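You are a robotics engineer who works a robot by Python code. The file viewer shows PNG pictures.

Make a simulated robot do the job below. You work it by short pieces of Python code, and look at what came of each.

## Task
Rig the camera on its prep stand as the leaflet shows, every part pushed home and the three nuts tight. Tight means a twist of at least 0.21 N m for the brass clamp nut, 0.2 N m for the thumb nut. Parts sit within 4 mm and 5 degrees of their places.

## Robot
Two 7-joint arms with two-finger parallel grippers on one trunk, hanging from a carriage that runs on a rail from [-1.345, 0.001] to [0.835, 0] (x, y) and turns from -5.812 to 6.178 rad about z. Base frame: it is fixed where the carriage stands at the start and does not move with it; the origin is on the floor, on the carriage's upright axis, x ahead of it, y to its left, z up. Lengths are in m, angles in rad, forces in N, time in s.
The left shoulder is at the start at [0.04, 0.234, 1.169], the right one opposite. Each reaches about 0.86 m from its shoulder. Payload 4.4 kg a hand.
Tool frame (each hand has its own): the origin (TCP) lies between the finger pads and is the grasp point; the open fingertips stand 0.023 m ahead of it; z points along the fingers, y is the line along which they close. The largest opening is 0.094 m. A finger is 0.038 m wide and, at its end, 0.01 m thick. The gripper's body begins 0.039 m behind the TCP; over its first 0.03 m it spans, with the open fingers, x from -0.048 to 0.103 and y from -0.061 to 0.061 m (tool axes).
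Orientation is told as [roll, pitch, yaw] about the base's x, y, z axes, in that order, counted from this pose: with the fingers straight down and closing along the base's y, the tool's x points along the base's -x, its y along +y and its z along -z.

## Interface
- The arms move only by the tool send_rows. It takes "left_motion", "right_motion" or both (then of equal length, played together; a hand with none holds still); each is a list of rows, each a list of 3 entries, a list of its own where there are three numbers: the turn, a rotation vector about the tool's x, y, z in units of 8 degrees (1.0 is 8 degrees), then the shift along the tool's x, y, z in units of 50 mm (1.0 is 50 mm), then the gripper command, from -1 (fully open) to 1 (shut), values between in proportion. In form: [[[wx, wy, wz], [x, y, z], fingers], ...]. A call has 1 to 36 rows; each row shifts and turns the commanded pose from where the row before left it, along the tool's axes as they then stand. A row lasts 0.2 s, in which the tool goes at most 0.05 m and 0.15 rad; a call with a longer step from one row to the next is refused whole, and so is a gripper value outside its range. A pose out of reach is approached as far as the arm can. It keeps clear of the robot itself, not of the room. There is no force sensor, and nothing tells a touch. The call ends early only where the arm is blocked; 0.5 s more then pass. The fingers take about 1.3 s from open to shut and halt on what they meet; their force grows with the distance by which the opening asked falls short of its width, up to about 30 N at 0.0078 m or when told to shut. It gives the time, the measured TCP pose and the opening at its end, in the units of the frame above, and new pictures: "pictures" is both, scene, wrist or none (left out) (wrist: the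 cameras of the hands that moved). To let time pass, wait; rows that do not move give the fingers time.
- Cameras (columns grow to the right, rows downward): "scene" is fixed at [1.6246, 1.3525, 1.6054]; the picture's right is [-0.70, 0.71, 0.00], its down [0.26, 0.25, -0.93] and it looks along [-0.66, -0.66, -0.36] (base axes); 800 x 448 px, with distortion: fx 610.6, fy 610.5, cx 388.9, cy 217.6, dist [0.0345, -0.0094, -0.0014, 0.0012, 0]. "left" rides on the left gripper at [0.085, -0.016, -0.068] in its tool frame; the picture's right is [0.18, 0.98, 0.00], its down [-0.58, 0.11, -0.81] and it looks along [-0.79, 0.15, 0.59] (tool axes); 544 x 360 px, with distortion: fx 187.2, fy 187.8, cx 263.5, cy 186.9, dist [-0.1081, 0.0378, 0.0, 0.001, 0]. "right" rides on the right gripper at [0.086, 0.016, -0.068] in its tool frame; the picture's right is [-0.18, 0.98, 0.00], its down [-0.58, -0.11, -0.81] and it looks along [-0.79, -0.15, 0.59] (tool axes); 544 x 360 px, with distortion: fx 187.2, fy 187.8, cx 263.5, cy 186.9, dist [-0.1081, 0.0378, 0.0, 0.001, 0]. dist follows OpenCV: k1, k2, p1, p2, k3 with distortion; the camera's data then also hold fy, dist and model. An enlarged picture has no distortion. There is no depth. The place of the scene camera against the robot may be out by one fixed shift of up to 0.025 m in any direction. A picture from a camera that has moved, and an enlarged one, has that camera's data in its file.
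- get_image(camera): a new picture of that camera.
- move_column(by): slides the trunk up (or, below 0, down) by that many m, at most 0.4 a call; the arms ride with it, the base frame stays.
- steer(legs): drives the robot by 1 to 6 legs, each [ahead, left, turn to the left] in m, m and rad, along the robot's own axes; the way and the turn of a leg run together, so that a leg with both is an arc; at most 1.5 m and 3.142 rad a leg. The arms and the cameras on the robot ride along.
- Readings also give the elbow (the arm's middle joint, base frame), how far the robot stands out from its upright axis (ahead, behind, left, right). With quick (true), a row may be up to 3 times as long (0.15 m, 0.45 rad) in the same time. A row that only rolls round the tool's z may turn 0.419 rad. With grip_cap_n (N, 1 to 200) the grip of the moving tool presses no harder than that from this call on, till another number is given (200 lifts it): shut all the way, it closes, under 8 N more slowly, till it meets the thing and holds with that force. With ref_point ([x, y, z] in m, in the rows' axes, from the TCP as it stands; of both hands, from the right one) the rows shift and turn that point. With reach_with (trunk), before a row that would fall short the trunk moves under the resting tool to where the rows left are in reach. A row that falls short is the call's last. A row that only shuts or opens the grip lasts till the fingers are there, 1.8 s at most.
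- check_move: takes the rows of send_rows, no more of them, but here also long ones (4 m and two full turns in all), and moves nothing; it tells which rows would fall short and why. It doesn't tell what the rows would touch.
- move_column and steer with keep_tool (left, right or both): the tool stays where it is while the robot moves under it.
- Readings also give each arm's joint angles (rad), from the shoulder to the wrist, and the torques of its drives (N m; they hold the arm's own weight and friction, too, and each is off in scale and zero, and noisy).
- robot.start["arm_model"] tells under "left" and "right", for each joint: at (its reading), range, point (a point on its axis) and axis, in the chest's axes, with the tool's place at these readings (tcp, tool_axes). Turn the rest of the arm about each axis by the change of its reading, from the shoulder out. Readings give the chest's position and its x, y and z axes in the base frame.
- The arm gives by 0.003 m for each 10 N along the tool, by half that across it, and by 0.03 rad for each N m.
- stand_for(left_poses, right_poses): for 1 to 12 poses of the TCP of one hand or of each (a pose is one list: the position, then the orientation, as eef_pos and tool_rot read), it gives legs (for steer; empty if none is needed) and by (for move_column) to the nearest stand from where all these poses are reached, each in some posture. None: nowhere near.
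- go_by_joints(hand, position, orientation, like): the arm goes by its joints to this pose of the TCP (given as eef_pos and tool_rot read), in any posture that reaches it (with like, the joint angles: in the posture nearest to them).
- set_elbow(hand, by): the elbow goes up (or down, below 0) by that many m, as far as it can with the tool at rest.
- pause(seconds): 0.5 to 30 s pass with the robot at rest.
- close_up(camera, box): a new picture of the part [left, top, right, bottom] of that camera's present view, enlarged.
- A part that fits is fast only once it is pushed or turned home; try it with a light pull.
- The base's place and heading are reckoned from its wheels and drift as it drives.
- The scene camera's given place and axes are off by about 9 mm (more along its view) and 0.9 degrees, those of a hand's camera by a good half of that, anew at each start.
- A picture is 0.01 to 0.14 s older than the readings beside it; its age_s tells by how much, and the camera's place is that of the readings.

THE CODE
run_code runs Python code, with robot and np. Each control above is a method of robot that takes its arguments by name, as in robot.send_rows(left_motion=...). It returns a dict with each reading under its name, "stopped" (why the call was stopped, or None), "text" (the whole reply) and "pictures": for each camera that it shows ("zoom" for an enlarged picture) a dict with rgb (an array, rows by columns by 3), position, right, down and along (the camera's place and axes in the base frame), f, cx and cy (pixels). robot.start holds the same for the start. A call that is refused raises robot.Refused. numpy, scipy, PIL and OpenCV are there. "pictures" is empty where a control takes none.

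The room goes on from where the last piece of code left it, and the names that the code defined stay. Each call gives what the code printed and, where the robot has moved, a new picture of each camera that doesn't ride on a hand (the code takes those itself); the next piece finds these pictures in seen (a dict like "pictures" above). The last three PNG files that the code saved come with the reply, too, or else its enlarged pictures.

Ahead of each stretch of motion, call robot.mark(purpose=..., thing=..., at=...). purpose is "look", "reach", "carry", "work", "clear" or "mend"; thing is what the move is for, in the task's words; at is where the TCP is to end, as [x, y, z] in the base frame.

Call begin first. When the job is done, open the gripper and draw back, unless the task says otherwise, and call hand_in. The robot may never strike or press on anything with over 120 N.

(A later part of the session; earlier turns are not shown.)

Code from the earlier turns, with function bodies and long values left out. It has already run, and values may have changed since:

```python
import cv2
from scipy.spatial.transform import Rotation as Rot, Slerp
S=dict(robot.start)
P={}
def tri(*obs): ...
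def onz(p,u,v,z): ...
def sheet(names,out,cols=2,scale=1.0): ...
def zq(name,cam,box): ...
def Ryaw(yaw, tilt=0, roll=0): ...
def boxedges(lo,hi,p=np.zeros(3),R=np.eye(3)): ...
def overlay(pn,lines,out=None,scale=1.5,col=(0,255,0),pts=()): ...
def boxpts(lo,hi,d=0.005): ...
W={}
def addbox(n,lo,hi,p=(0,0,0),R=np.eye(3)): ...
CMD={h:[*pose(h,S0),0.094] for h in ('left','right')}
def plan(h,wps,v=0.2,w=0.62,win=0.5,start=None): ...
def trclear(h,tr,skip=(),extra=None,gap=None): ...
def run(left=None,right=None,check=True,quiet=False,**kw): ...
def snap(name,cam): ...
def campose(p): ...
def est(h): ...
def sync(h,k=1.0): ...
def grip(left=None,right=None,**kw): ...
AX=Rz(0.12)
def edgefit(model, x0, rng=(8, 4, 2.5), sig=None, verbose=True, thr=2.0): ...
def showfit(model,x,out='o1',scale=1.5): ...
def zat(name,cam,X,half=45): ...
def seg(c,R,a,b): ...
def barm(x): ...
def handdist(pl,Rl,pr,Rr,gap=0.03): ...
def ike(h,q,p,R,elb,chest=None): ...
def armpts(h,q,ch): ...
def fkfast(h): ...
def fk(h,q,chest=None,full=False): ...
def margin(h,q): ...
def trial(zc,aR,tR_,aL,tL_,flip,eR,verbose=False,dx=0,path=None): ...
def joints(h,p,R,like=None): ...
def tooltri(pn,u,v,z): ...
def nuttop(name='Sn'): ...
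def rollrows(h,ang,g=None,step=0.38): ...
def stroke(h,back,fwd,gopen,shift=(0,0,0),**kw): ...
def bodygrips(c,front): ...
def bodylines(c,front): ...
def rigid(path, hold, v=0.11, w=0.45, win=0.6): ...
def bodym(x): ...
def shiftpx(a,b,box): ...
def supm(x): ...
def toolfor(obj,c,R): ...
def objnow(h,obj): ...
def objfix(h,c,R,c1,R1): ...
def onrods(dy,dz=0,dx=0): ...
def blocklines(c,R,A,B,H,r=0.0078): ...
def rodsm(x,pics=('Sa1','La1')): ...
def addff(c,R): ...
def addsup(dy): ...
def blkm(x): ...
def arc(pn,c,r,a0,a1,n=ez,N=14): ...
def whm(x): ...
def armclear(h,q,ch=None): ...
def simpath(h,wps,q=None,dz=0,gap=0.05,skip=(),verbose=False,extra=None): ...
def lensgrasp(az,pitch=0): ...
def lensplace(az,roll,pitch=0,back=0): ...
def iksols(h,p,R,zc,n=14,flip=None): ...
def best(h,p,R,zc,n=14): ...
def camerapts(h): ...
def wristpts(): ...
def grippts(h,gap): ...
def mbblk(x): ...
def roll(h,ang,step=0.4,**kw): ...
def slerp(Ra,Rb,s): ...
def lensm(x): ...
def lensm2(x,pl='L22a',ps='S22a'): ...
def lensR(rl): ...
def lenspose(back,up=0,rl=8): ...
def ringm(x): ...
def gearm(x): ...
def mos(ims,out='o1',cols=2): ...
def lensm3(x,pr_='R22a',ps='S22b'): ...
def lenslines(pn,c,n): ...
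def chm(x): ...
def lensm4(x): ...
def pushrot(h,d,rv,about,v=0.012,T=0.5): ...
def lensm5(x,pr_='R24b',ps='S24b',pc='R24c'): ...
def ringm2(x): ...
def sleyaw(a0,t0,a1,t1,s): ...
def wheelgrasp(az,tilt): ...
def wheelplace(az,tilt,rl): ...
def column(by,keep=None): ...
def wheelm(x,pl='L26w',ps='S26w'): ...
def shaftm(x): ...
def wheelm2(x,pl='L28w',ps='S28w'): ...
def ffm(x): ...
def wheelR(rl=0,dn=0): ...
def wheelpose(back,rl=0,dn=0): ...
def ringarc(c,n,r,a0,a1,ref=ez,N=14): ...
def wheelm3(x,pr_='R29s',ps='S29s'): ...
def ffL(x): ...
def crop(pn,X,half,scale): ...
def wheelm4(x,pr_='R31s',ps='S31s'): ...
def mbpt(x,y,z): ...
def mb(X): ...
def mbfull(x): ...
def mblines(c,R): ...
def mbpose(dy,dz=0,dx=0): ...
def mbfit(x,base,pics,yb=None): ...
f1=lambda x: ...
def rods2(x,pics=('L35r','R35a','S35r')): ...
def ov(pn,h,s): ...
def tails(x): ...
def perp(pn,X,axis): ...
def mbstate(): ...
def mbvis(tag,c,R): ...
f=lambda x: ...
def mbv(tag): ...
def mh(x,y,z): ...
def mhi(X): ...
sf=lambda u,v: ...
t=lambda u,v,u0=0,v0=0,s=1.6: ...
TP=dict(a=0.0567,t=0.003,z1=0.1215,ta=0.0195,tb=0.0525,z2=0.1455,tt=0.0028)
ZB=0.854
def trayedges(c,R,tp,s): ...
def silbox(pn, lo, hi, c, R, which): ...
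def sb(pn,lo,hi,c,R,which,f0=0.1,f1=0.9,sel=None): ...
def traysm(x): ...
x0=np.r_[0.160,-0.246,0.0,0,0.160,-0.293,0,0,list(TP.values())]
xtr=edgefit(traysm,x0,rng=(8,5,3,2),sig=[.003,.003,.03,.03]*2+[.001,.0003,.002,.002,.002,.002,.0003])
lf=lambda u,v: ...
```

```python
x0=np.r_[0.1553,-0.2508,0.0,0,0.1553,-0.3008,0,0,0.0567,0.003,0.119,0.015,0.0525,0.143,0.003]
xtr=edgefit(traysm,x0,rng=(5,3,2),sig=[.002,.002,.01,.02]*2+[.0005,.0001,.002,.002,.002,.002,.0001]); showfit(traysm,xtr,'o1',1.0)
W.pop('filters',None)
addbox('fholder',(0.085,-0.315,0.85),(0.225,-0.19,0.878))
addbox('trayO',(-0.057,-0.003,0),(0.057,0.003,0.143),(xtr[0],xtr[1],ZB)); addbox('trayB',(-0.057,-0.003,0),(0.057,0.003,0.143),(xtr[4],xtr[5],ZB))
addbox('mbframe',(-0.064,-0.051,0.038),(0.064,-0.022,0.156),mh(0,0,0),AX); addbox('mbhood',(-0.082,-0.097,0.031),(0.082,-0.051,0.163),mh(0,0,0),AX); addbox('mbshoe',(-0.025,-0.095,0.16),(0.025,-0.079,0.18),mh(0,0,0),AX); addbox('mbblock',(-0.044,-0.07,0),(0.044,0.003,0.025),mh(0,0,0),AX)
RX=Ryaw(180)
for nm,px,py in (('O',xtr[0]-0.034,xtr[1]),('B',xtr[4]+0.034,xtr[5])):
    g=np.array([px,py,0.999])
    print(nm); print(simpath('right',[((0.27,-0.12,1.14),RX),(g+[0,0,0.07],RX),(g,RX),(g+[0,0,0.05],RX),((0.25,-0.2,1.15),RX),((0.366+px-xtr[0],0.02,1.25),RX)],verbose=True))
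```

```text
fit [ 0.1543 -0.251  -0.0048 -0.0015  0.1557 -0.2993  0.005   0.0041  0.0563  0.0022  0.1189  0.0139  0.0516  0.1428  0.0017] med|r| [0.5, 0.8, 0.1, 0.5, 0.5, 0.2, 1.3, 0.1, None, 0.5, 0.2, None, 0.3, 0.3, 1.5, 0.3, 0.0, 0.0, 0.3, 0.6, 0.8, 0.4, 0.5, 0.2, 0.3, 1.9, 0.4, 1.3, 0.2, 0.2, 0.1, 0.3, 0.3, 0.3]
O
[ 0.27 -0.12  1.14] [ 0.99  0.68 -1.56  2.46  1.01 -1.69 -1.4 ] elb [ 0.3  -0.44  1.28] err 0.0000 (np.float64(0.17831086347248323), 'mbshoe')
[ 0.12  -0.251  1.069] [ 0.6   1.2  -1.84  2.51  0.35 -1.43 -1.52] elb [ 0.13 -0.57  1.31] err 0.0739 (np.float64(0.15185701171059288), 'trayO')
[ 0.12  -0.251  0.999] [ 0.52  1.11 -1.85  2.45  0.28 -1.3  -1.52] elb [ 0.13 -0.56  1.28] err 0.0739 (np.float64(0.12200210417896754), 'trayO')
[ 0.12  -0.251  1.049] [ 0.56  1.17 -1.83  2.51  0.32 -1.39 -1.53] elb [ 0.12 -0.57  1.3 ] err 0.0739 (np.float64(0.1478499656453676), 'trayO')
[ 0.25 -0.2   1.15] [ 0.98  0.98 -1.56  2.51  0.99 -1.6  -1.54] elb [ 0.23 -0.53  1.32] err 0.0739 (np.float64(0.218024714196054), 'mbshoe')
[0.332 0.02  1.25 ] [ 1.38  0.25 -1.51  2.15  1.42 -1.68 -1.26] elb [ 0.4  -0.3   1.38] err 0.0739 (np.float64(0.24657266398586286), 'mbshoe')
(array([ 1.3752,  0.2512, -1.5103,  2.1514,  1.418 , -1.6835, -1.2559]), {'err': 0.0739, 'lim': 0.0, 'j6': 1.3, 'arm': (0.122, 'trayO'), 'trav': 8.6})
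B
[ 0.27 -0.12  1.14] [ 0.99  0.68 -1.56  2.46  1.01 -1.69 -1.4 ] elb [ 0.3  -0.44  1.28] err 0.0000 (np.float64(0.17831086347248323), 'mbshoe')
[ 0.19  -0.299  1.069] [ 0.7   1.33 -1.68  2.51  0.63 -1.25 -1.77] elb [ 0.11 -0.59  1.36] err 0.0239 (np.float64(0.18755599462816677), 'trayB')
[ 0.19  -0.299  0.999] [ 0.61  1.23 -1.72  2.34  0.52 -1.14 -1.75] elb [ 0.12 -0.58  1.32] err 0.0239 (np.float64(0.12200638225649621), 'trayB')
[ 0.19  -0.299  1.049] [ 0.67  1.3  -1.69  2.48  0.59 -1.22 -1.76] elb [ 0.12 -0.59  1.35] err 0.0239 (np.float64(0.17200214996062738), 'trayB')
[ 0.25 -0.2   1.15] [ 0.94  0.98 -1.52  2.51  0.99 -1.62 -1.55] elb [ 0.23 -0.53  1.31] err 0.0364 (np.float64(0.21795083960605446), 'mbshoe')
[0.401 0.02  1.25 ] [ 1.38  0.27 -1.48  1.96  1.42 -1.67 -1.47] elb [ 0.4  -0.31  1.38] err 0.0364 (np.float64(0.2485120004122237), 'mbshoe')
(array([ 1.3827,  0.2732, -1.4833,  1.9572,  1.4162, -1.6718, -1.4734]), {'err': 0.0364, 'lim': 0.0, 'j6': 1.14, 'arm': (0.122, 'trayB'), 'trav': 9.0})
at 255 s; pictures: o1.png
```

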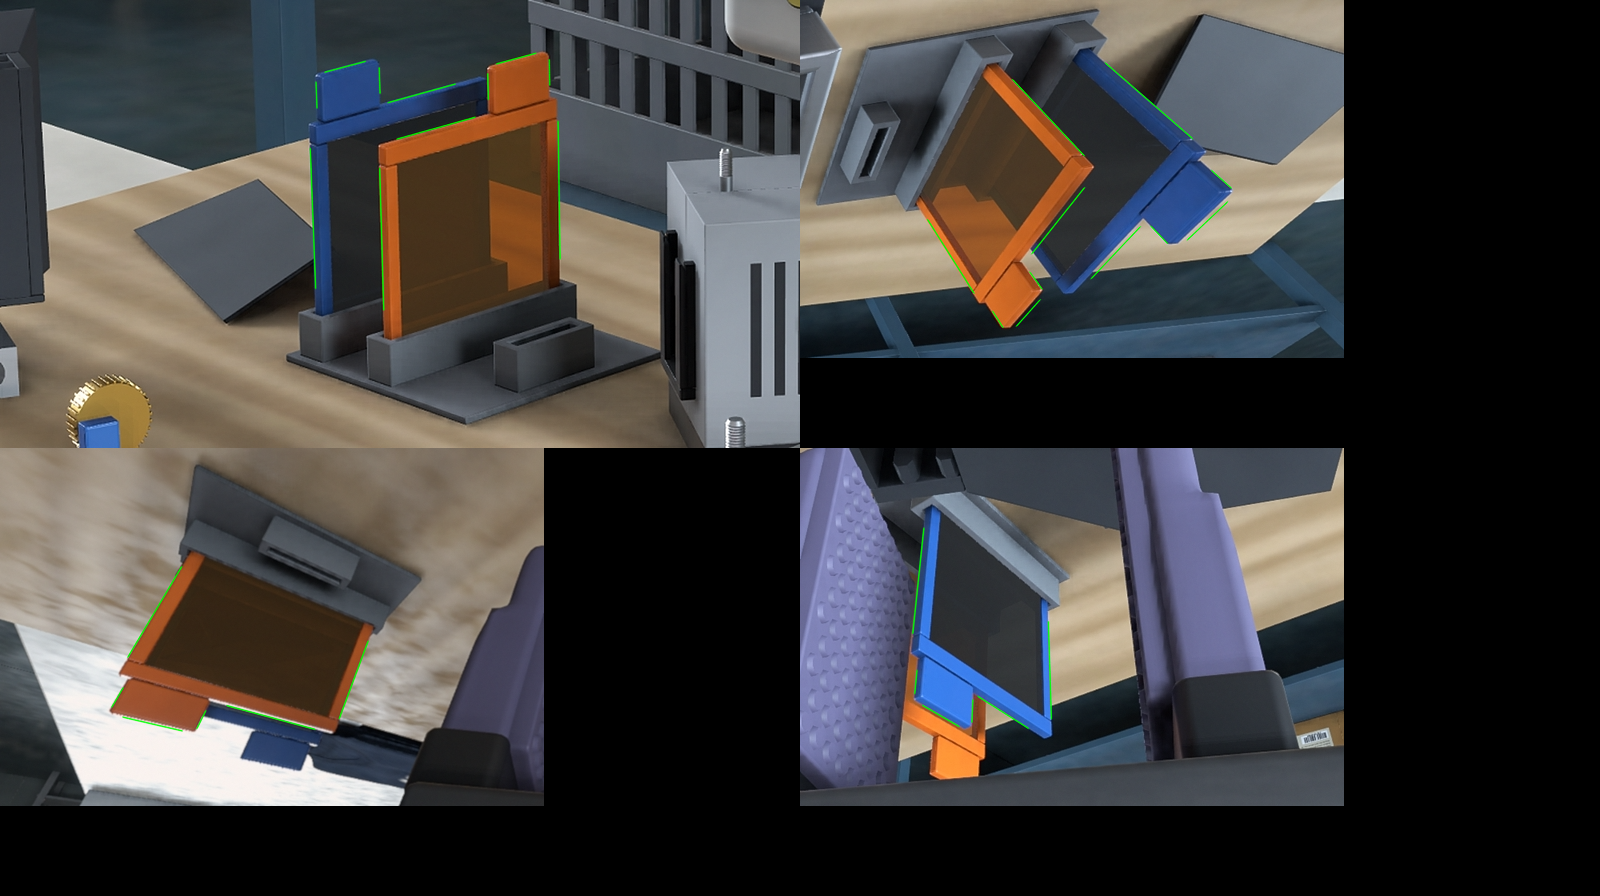

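```python
TO=np.array([0.1548,-0.2508,ZB]); TBl=np.array([0.1553,-0.2997,ZB])
gO=np.array([TO[0]-0.0325,TO[1],0.9985])
trr=plan('right',[dict(p=(0.29,-0.11,1.19)),dict(p=(0.19,-0.225,1.10),R=RX),dict(p=gO+[0,0,0.045],g=0.022,v=0.12)],v=0.2,win=0.6,start=(CMD['right'][0]+[0,0,0.07],CMD['right'][1],CMD['right'][2]))
print(len(trr),trclear('right',trr)); print(simpath('right',[(p,R) for p,R,g in trr[::2]]+[trr[-1][:2],(gO,RX)],dz=0.07))
robot.mark(purpose='reach',thing='orange filter tray',at=gO.tolist())
column(0.07)
trr=plan('right',[dict(p=(0.29,-0.11,1.19)),dict(p=(0.19,-0.225,1.10),R=RX),dict(p=gO+[0,0,0.045],g=0.022,v=0.12)],v=0.2,win=0.6)
if abs(S['chest position'][2]-1.519)<0.005:
    run(right=trr); snap('R42','right'); snap('L42','left')
```

```text
16 [(24.7, 'trayO', 15, [-0.019, 0.011, 0.023]), (34.1, 'trayB', 15, [-0.019, 0.021, 0.023]), (66.7, 'mbshoe', 3, [0.019, -0.017, 0.023]), (80.9, 'mbhood', 4, [0.019, -0.017, 0.023])]
(array([ 0.4314,  1.0219, -1.8156,  2.2209,  0.2392, -1.1677, -1.5363]), {'err': 0.0, 'lim': 0.06, 'j6': 1.17, 'arm': (0.122, 'trayO'), 'trav': 4.3})
column None 0.0698 [0.0006, -0.0008, 1.52] 256.6
left p [0.2243 0.1249 1.1209] err mm [-1.3 -0.6 -0.8] rot mrad [-0.8  8.  -2.1] gap 0.0698 
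   q [0.771, 0.794, -1.772, 2.447, 0.445, -1.381, 0.836] tq [8.96, 5.06, 3.42, 6.63, -0.05, 0.06, 0.24] elb [0.2351, 0.4798, 1.3119]
right p [0.3679 0.0349 1.216 ] err mm [ 1.  -2.9  1.2] rot mrad [ 3.4  4.4 -2.1] gap 0.0129 
   q [1.052, 0.227, -1.457, 1.939, 1.101, -1.738, -1.496] tq [20.61, -1.64, 7.66, 2.66, 0.08, -0.06, 0.06] elb [0.3663, -0.2885, 1.3367]
t 260.1 rows 16
right p [ 0.1229 -0.2514  1.0448] err mm [ 0.6 -0.6  1.3] rot mrad [ 3.   2.  -0.4] gap 0.0219 
   q [0.504, 1.082, -1.852, 2.368, 0.269, -1.241, -1.524] tq [6.29, 9.23, 2.92, 4.99, -0.06, 0.1, -0.05] elb [0.1322, -0.5507, 1.3381]
at 260 s; pictures: scene, R42.png, L42.png
```

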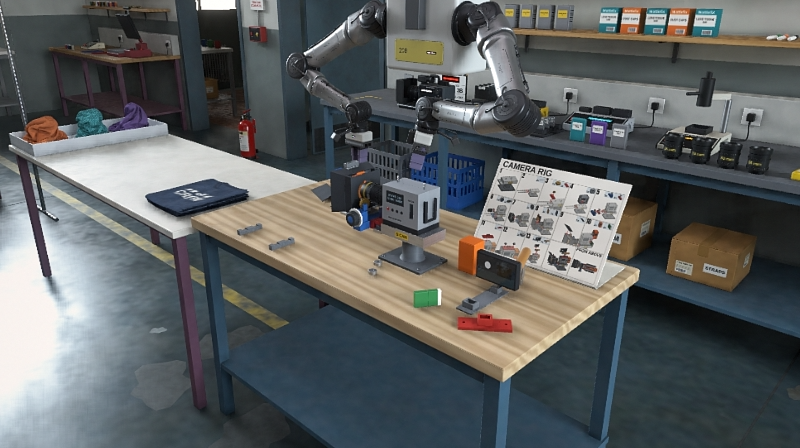

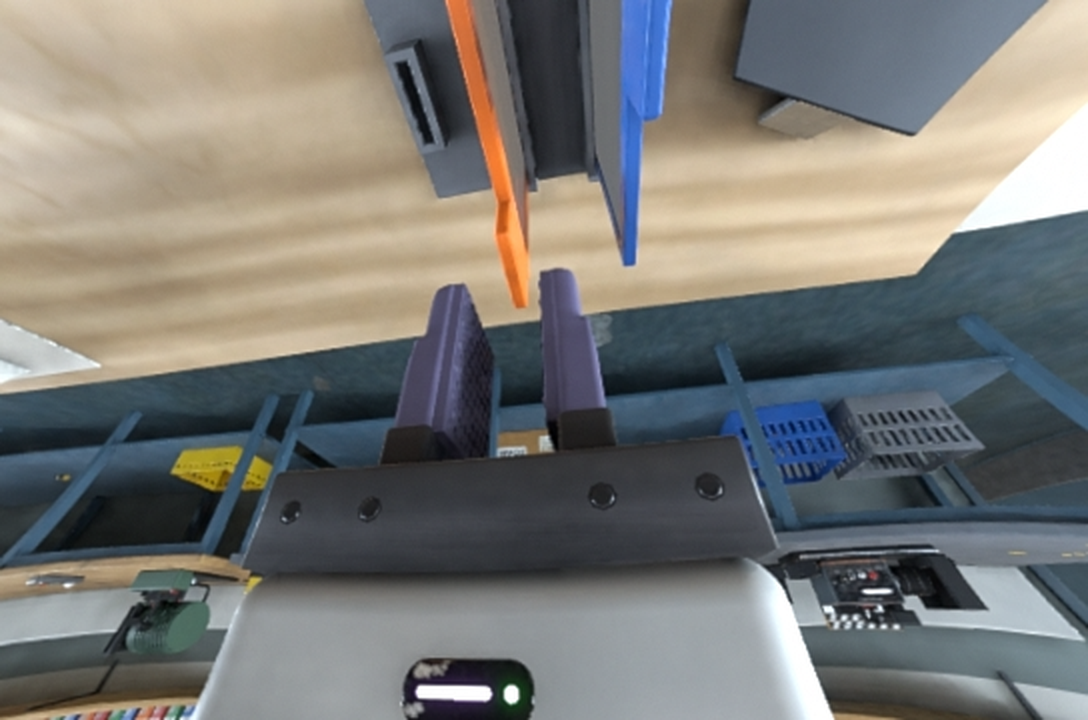

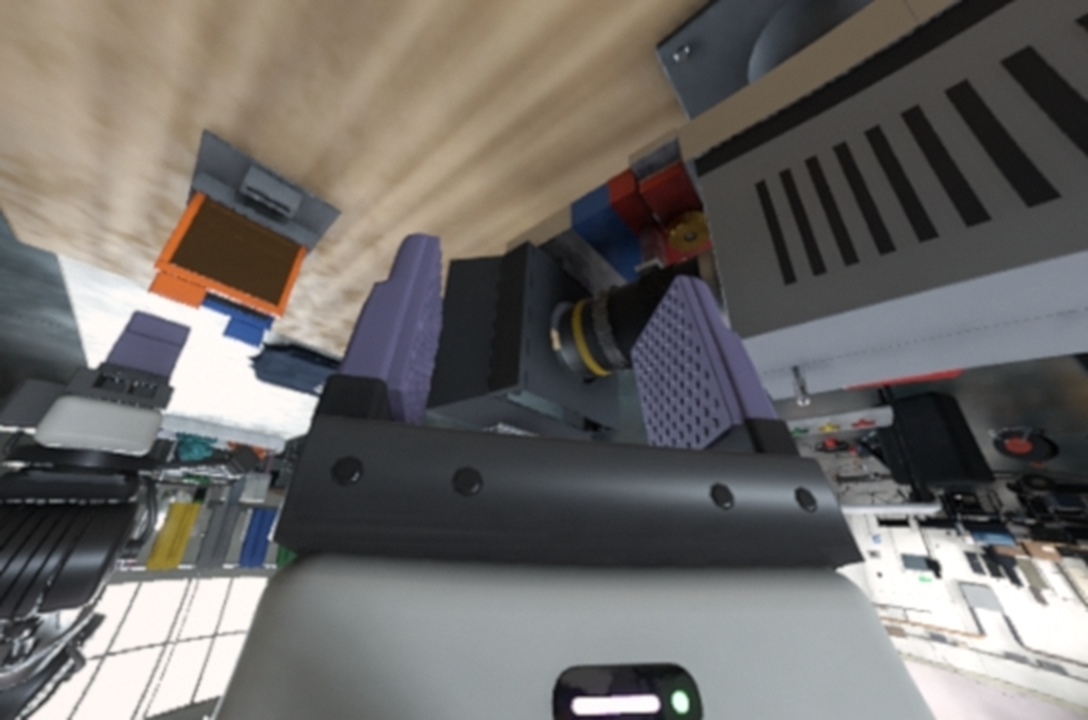

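```python
zq('R42t','right',[170,0,400,165]); zq('R42f','right',[355,0,530,110]); zq('R42g','right',[360,30,440,83]); zq('L42f','left',[55,60,185,185])
def trays2(x):
    a,t_,z1,ta,tb,z2,tt=x[8:]; o=[]
    for k,s,pics in ((0,-1,('Sfil','R42t','L41f')),(4,1,('Sfil','R42t','R32e'))):
        c=np.array([x[k],x[k+1],ZB]); R=Rot.from_rotvec([x[k+3],0,x[k+2]]).as_matrix()
        for pn in pics:
            lo,hi=(min(s*ta,s*tb),-tt,z1),(max(s*ta,s*tb),tt,z2)
            if pn=='R42t':
                sy=1 if s<0 else -1
                o+=[(pn,seg(c,R,(lo[0]+.003,sy*tt,z2),(hi[0]-.003,sy*tt,z2))),(pn,seg(c,R,(lo[0],-tt+.001,z2),(lo[0],tt-.001,z2)))]
                o+=[(pn,seg(c,R,((0.03 if s<0 else -0.05),sy*t_,z1),((-0.01 if s<0 else -0.02),sy*t_,z1))),(pn,seg(c,R,((0.03 if s<0 else -0.05),-sy*t_,z1),((-0.01 if s<0 else -0.02),-sy*t_,z1)))]
                continue
            o+=sb(pn,lo,hi,c,R,2,0.3,0.85); o+=sb(pn,lo,hi,c,R,0,0.15,0.85,lambda k:k[1]==1)
            o+=sb(pn,(-a,-t_,0),(a,t_,z1),c,R,2,0.3,0.9,(lambda k:k[0]==1) if (s>0 and pn!='R32e') else None)
            o+=sb(pn,(-a,-t_,0),(a,t_,z1),c,R,0,*((0.45,0.9) if s<0 else (0.15,0.55)),lambda k:k[1]==1)
    return o
x0=np.r_[TO[:2],0.0,0,TBl[:2],0,0,0.0565,0.003,0.119,0.015,0.052,0.143,0.0025]
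xtr=edgefit(trays2,x0,rng=(5,3,2),sig=[.002,.002,.01,.02]*2+[.0005,.0002,.002,.002,.002,.002,.0002])
mos([overlay('R42t',[L for pn,L in trays2(xtr) if pn=='R42t'],None,1.6),cv2.resize(P['R42f']['rgb'],None,fx=1.6,fy=1.6),cv2.resize(P['R42g']['rgb'],None,fx=1.6,fy=1.6)])
```

```text
fit [ 0.1545 -0.2521  0.0062 -0.0136  0.1556 -0.2987 -0.007   0.007   0.0563  0.0027  0.1188  0.0141  0.0518  0.1428  0.002 ] med|r| [0.9, 1.1, 0.1, 0.3, 0.4, 0.2, 0.4, 2.2, 0.7, 0.1, 0.2, 0.1, 1.5, 0.3, 0.2, 0.2, 0.4, 0.4, 0.5, 0.4, 0.5, 0.2, 0.4, 1.0, 0.4, 0.1, 0.3, 0.2, 0.1, 0.2, 1.2]
at 260 s; pictures: o1.png
```

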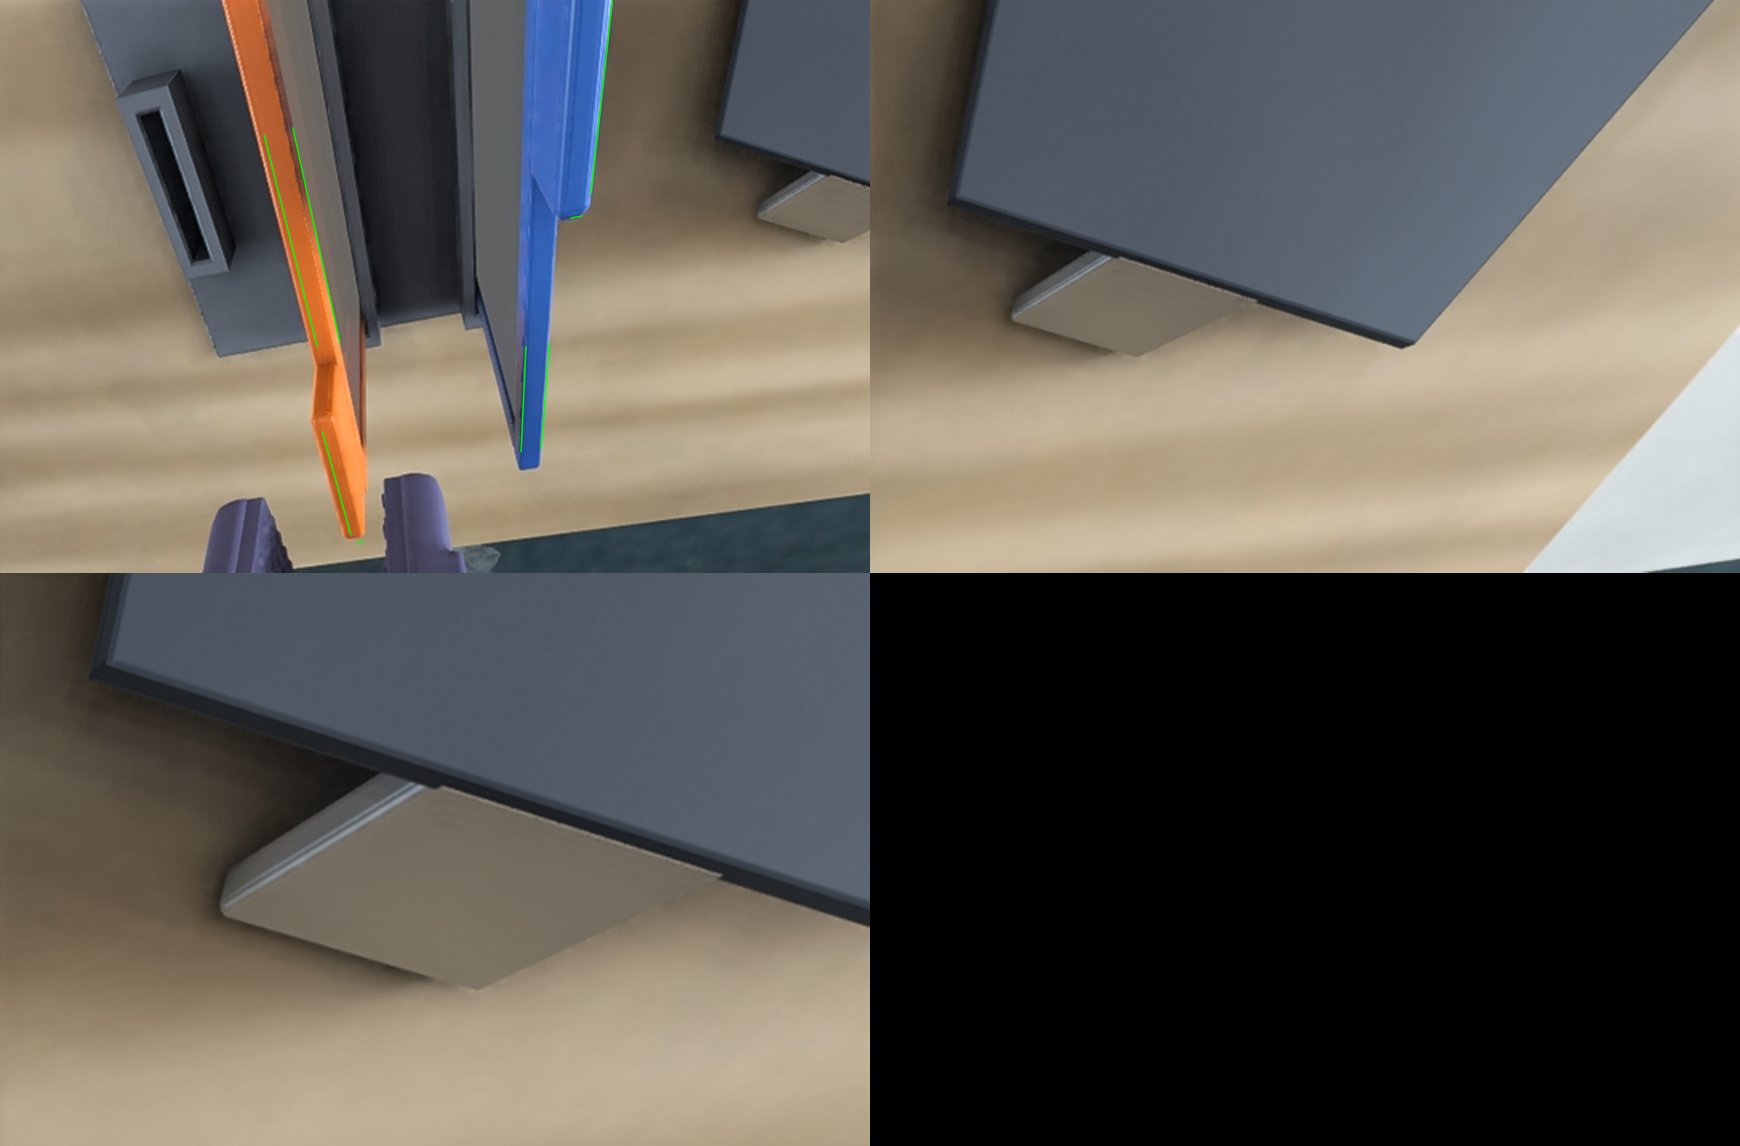

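```python
pts=[onz('R42t',*t(*q),0.9965) for q in [(313,420),(334,416),(346,538),(364,537)]]; print(np.round(pts,4))
print(np.round([onz('R42t',*t(*q),0.9728) for q in [(223,2),(262,2),(520,468),(539,467)]],4),np.round([onz('R42t',*t(*q),0.9965) for q in [(566,217),(590,213)]],4))
cO=np.mean(pts,0); gO=np.array([cO[0]+0.0005,cO[1],0.9985])
sync('right')
run(right=plan('right',[dict(p=gO,R=RX,v=0.07,g=0.018)],win=0.3))
print(est('right')[0],gO)
grip(right=0.0); print(est('right')[0])
zq('R43t','right',[170,0,400,165]); zq('L43f','left',[55,60,185,185]); sheet(['R43t','L43f'],'o1',scale=1.5)
```

```text
[[ 0.1403 -0.2469  0.9965]
 [ 0.1404 -0.2517  0.9965]
 [ 0.1044 -0.247   0.9965]
 [ 0.1039 -0.2518  0.9965]]
[[ 0.2017 -0.2462  0.9728]
 [ 0.2006 -0.2524  0.9728]
 [ 0.1    -0.2965  0.9728]
 [ 0.0994 -0.3018  0.9728]] [[ 0.1698 -0.2982  0.9965]
 [ 0.1697 -0.3021  0.9965]]
sync right [1.2 0.2 1.1] [3.6 2.8 0.5]
t 261.4 rows 5
right p [ 0.1229 -0.2498  0.9979] err mm [ 0.1 -0.5 -0.6] rot mrad [ 0.  -1.   1.6] gap 0.0181 
   q [0.463, 1.016, -1.855, 2.22, 0.236, -1.162, -1.515] tq [5.68, 8.72, 1.91, 5.07, -0.04, 0.07, 0.01] elb [0.131, -0.5343, 1.3131]
[ 0.1235 -0.2495  0.9974] [ 0.1228 -0.2493  0.9985]
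grip t 262.4 None 0.0698 0.0054
[ 0.1235 -0.2495  0.9975]
at 262 s; pictures: scene, o1.png
```

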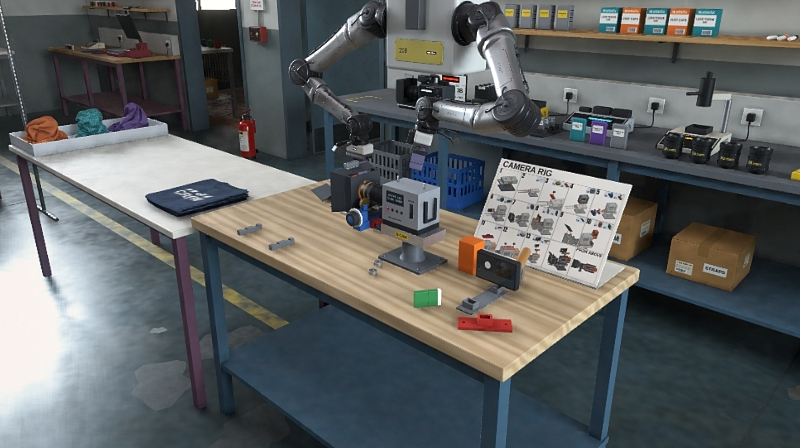

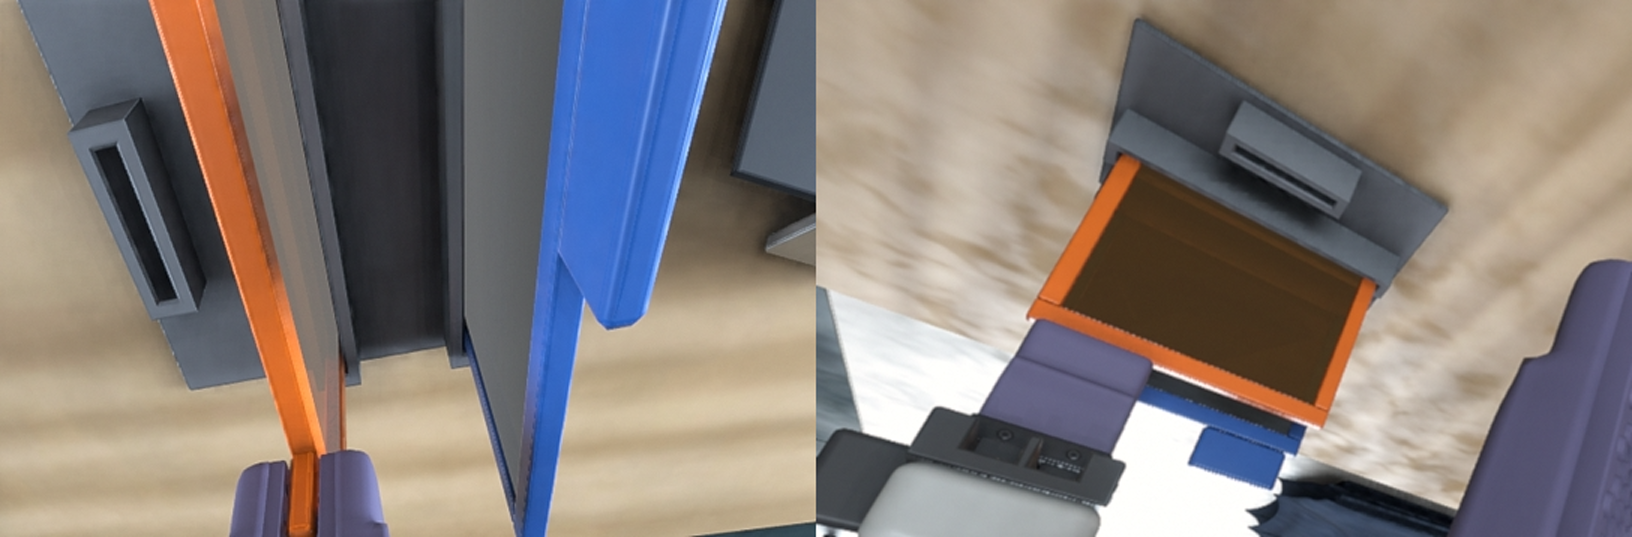

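```python
tp,tR_=est('right')
TOBJ=(tR_.T@(np.array([0.1548,tp[1],0.8535])-tp),np.diag([1.,-1,-1])); TOBJ[0][1]=0; print(TOBJ[0])
W.pop('trayO',None)
SLOT={'O':mh(0.0005,-0.0419,0.1555),'B':mh(0.0005,-0.0295,0.1555)}
def traypose(k,up): return toolfor(TOBJ,SLOT[k]+[0,0,up],AX)
TPt=boxpts((-0.0565,-0.003,0),(0.0565,0.003,0.12),0.006)@TOBJ[1].T+TOBJ[0]
p1,R1=traypose('O',0.008); p0=CMD['right'][0]
trr=plan('right',[dict(p=p0+[0,0,0.042],v=0.08),dict(p=(0.265,-0.21,1.155)),dict(p=(0.325,-0.11,1.275),R=R1),dict(p=p1+[0,-0.004,0.038]),dict(p=p1,v=0.07)],v=0.2,win=0.5)
print(len(trr),trclear('right',trr[3:],extra=TPt,gap=0.006)); q,inf=simpath('right',[(p,R) for p,R,g in trr[::2]]+[trr[-1][:2],traypose('O',-0.115)]); print(q,inf)
print(min(handdist(*CMD['left'][:2],p,R,0.05) for p,R,g in trr+[traypose('O',-0.115)+(0,)]))
print([np.round(p-p0,4) for p,R,g in trr[:5]])
if inf['err']<0.001:
    robot.mark(purpose='carry',thing='orange filter tray',at=traypose('O',-0.115)[0].tolist())
    run(right=trr)
    c_,R_=objnow('right',TOBJ); print((c_-SLOT['O'])*1000,Rot.from_matrix(R_@AX.T).as_rotvec())
    zat('S44a','scene',SLOT['O']+[0,0,0.015],32); zat('S44m','scene',SLOT['O']+[0,0,0.07],60); zat('L44a','left',SLOT['O']+[-0.056,0,0.003],25); zat('L44b','left',SLOT['O']+[0,0,0.0],60); zq('R44a','right',[170,0,400,165])
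    mos([P['S44a']['rgb'],P['S44m']['rgb']]+[cv2.resize(P[n]['rgb'],None,fx=1.4,fy=1.4) for n in ('L44a','L44b','R44a')])
```

```text
[0.0312 0.     0.144 ]
20 [(6.1, 'mbhood', 16, [-0.025, 0.003, 0.144]), (7.5, 'mbframe', 16, [-0.025, 0.003, 0.144]), (20.9, 'mbshoe', 11, [0.01, 0.003, 0.144]), (22.9, 'fholder', 0, [-0.025, 0.003, 0.144])]
[ 1.0273  0.273  -1.7311  1.9099  0.9725 -1.4776 -1.4348] {'err': 0.0, 'lim': 0.06, 'j6': 1.18, 'arm': (0.127, 'mbshoe'), 'trav': 5.9}
0.06400285909313712
[array([0.    , 0.    , 0.0034]), array([0.    , 0.    , 0.0129]), array([0.0007, 0.0002, 0.028 ]), array([0.0107, 0.003 , 0.0464]), array([0.0327, 0.009 , 0.0682])]
t 266.7 rows 20
right p [0.3339 0.015  1.2377] err mm [-1.2 -1.5 -0.6] rot mrad [-0.   1.  -2.5] gap 0.0055 
   q [1.161, 0.279, -1.541, 2.103, 1.187, -1.695, -1.347] tq [19.51, -1.65, 7.85, 2.13, -0.03, 0.05, 0.08] elb [0.3776, -0.3074, 1.3699]
[-0.8954 -0.9199  8.3743] [-0.0001  0.0015 -0.0026]
at 267 s; pictures: scene, o1.png
```

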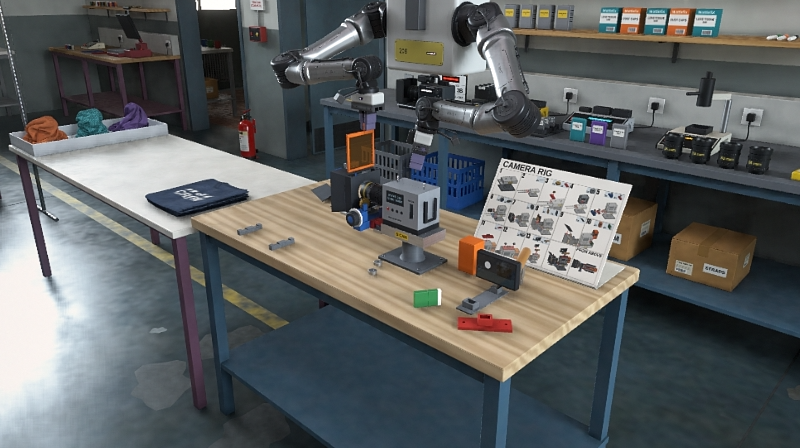

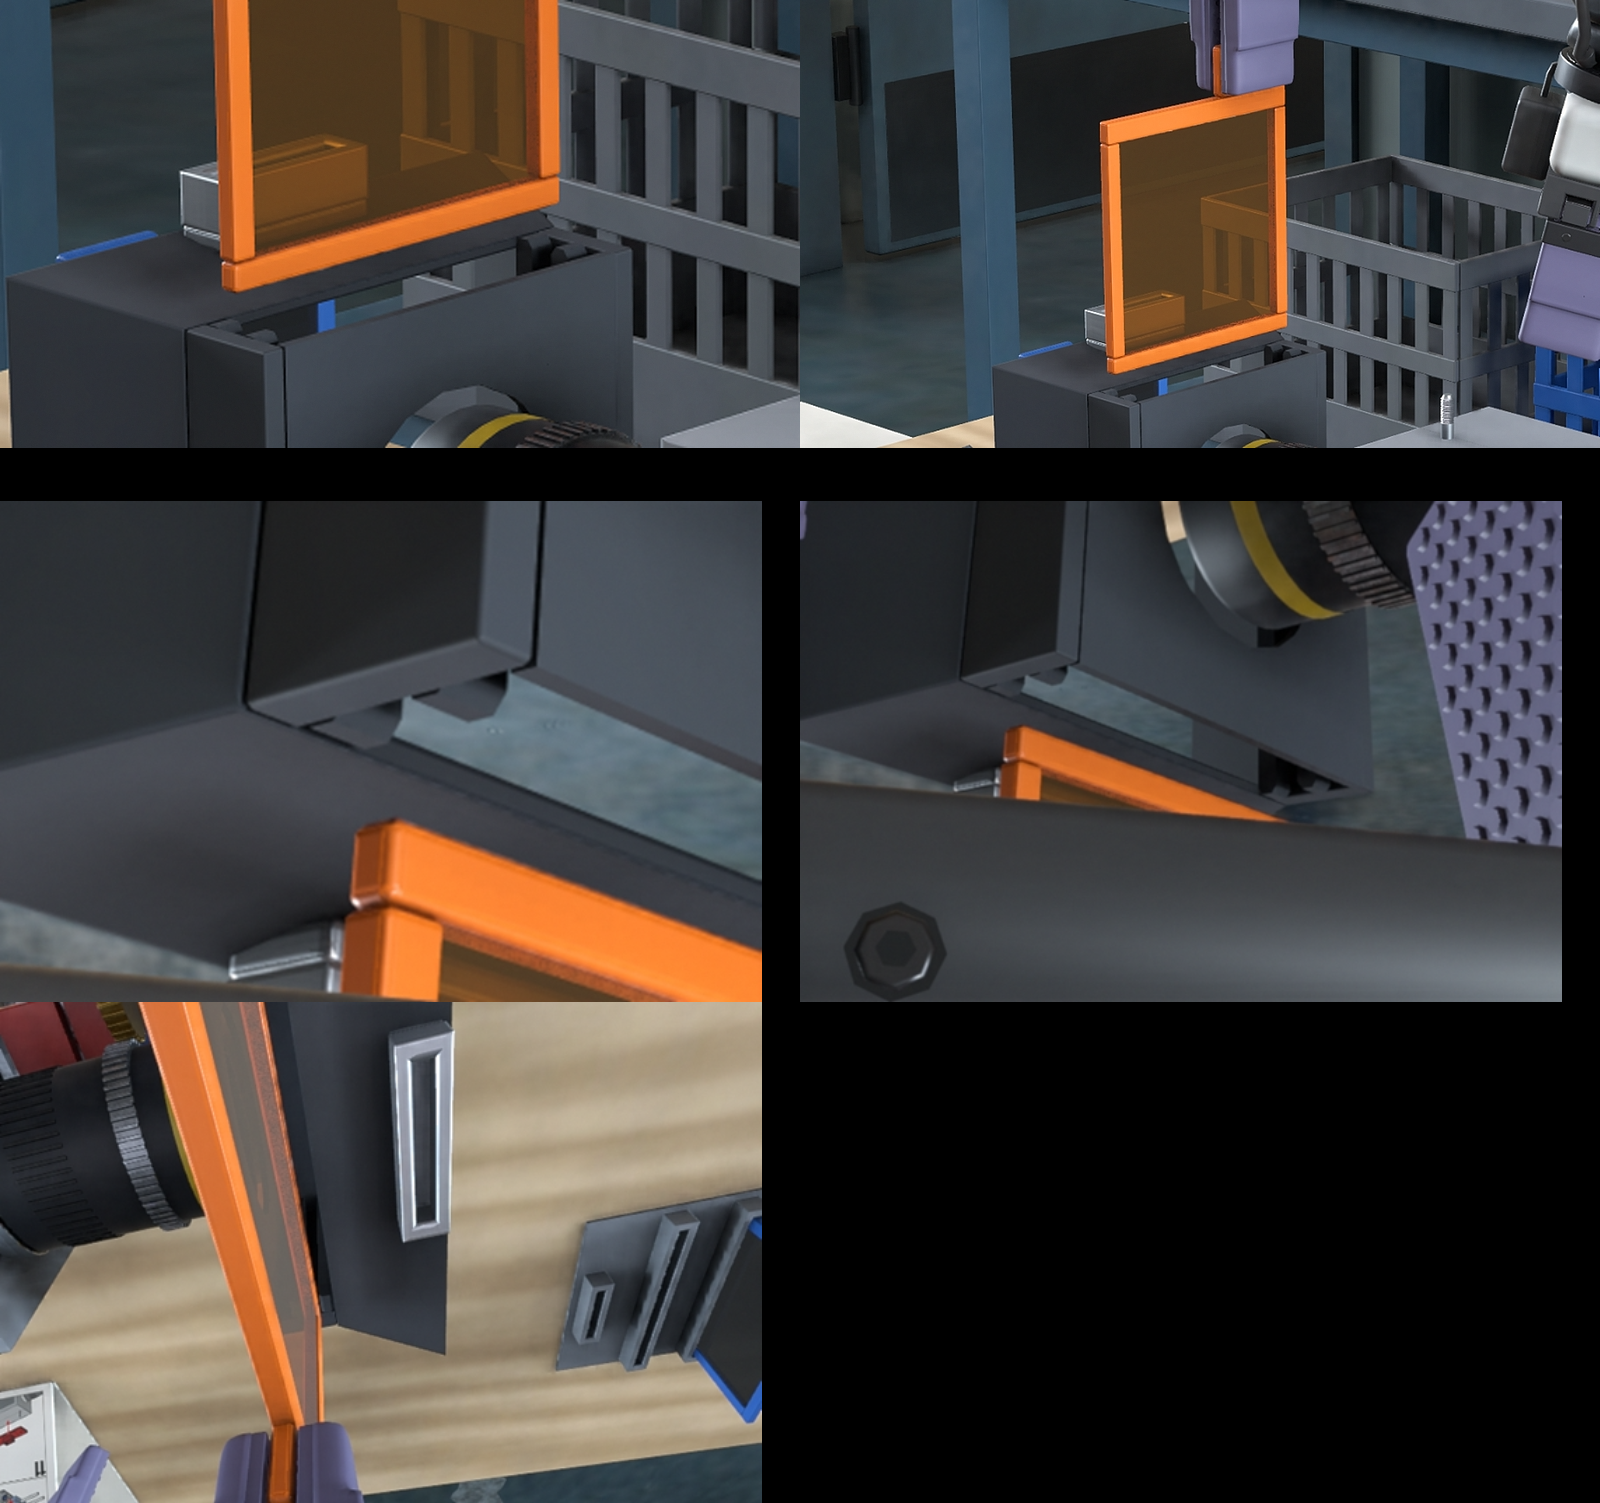

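```python
def framem(x,ps='S44a',pl='L44a',pl2='L44b',pr_='R44a'):
    c=mh(0.0005,0,0)+x[:3]; R=Rot.from_rotvec([0,0,x[3]]).as_matrix()@AX; g=lambda pn,a,b:(pn,seg(c,R,a,b)); o=[]
    yr,zt=-0.0226,0.1555
    if ps: o+=[g(ps,(-0.0637,yr-.0003,zt-.002),(-0.0637,yr-.0003,zt-.02)),g(ps,(0.05,yr-.0034,zt),(-0.03,yr-.0034,zt)),g(ps,(0.064,yr,zt-.003),(0.064,yr,zt-.025)),g(ps,(0.0637,yr-.003,zt-.0003),(0.0637,yr-.025,zt-.0003))]
    if pl: o+=[g(pl,(-0.064,yr,zt-.002),(-0.064,yr,zt-.014)),g(pl,(-0.0637,yr-.003,zt-.0003),(-0.0637,yr-.025,zt-.0003)),g(pl,(-0.05,yr-.0034,zt),(-0.025,yr-.0034,zt))]
    if pl2: o+=[g(pl2,(0.0637,yr-.0003,zt-.003),(0.0637,yr-.0003,zt-.025))]
    if pr_: o+=[g(pr_,(0.02,-0.0950,0.179),(-0.02,-0.0950,0.179)),g(pr_,(0.02,-0.0793,0.179),(-0.02,-0.0793,0.179)),g(pr_,(-0.0247,-0.081,0.179),(-0.0247,-0.093,0.179))]
    return o
xfm=edgefit(framem,np.zeros(4),rng=(6,3,2),sig=[.001,.001,.001,.003]); showfit(framem,xfm,'o1',1.1)
def traym(x,base,ps='S44a',sm='S44m',pl='L44a',pr_='R44a'):
    c=base[0]+x[:3]; R=Rot.from_rotvec(x[3:6]).as_matrix()@base[1]; a,t_=0.0563,0.0027; o=[]
    lo,hi=(-a,-t_,0),(a,t_,0.116)
    if ps: o+=sb(ps,lo,hi,c,R,2,0.1,0.4)+sb(ps,lo,hi,c,R,0,0.05,0.95,lambda k:k[1]==0)
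    if sm: o+=sb(sm,lo,hi,c,R,2,0.4,0.9)
    if pl: o+=sb(pl,lo,hi,c,R,2,0.01,0.06,lambda k:k[0]==0)+sb(pl,lo,hi,c,R,0,0.03,0.3,lambda k:k[1]==0)+sb(pl,lo,hi,c,R,1,0.2,0.8,lambda k:k[1]==0)
    if pr_: o+=sb(pr_,lo,hi,c,R,0,0.05,0.7)
    return o
base=(c_+[0,0,0.004],R_); f=lambda x:traym(x,base)
xty=edgefit(f,np.zeros(6),rng=(8,4,2),sig=[.002,.002,.003,.01,.01,.005]); showfit(f,xty,'o2',1.1)
print('tray-slot',(base[0]+xty[:3]-SLOT['O']-xfm[:3])*1000)
```

```text
fit [ 0.     -0.0004 -0.0009 -0.0023] med|r| [0.2, 0.0, 0.2, 0.8, 0.2, 0.3, 0.0, 0.2, 0.5, 1.3, 1.1]
fit [ 0.0023  0.0002 -0.0005  0.0038 -0.0006  0.0072] med|r| [0.2, 0.2, None, 0.2, 0.3, 0.8, None, 0.0, 0.0, 0.3]
tray-slot [ 1.4114 -0.2971 12.765 ]
at 267 s; pictures: o1.png, o2.png
```

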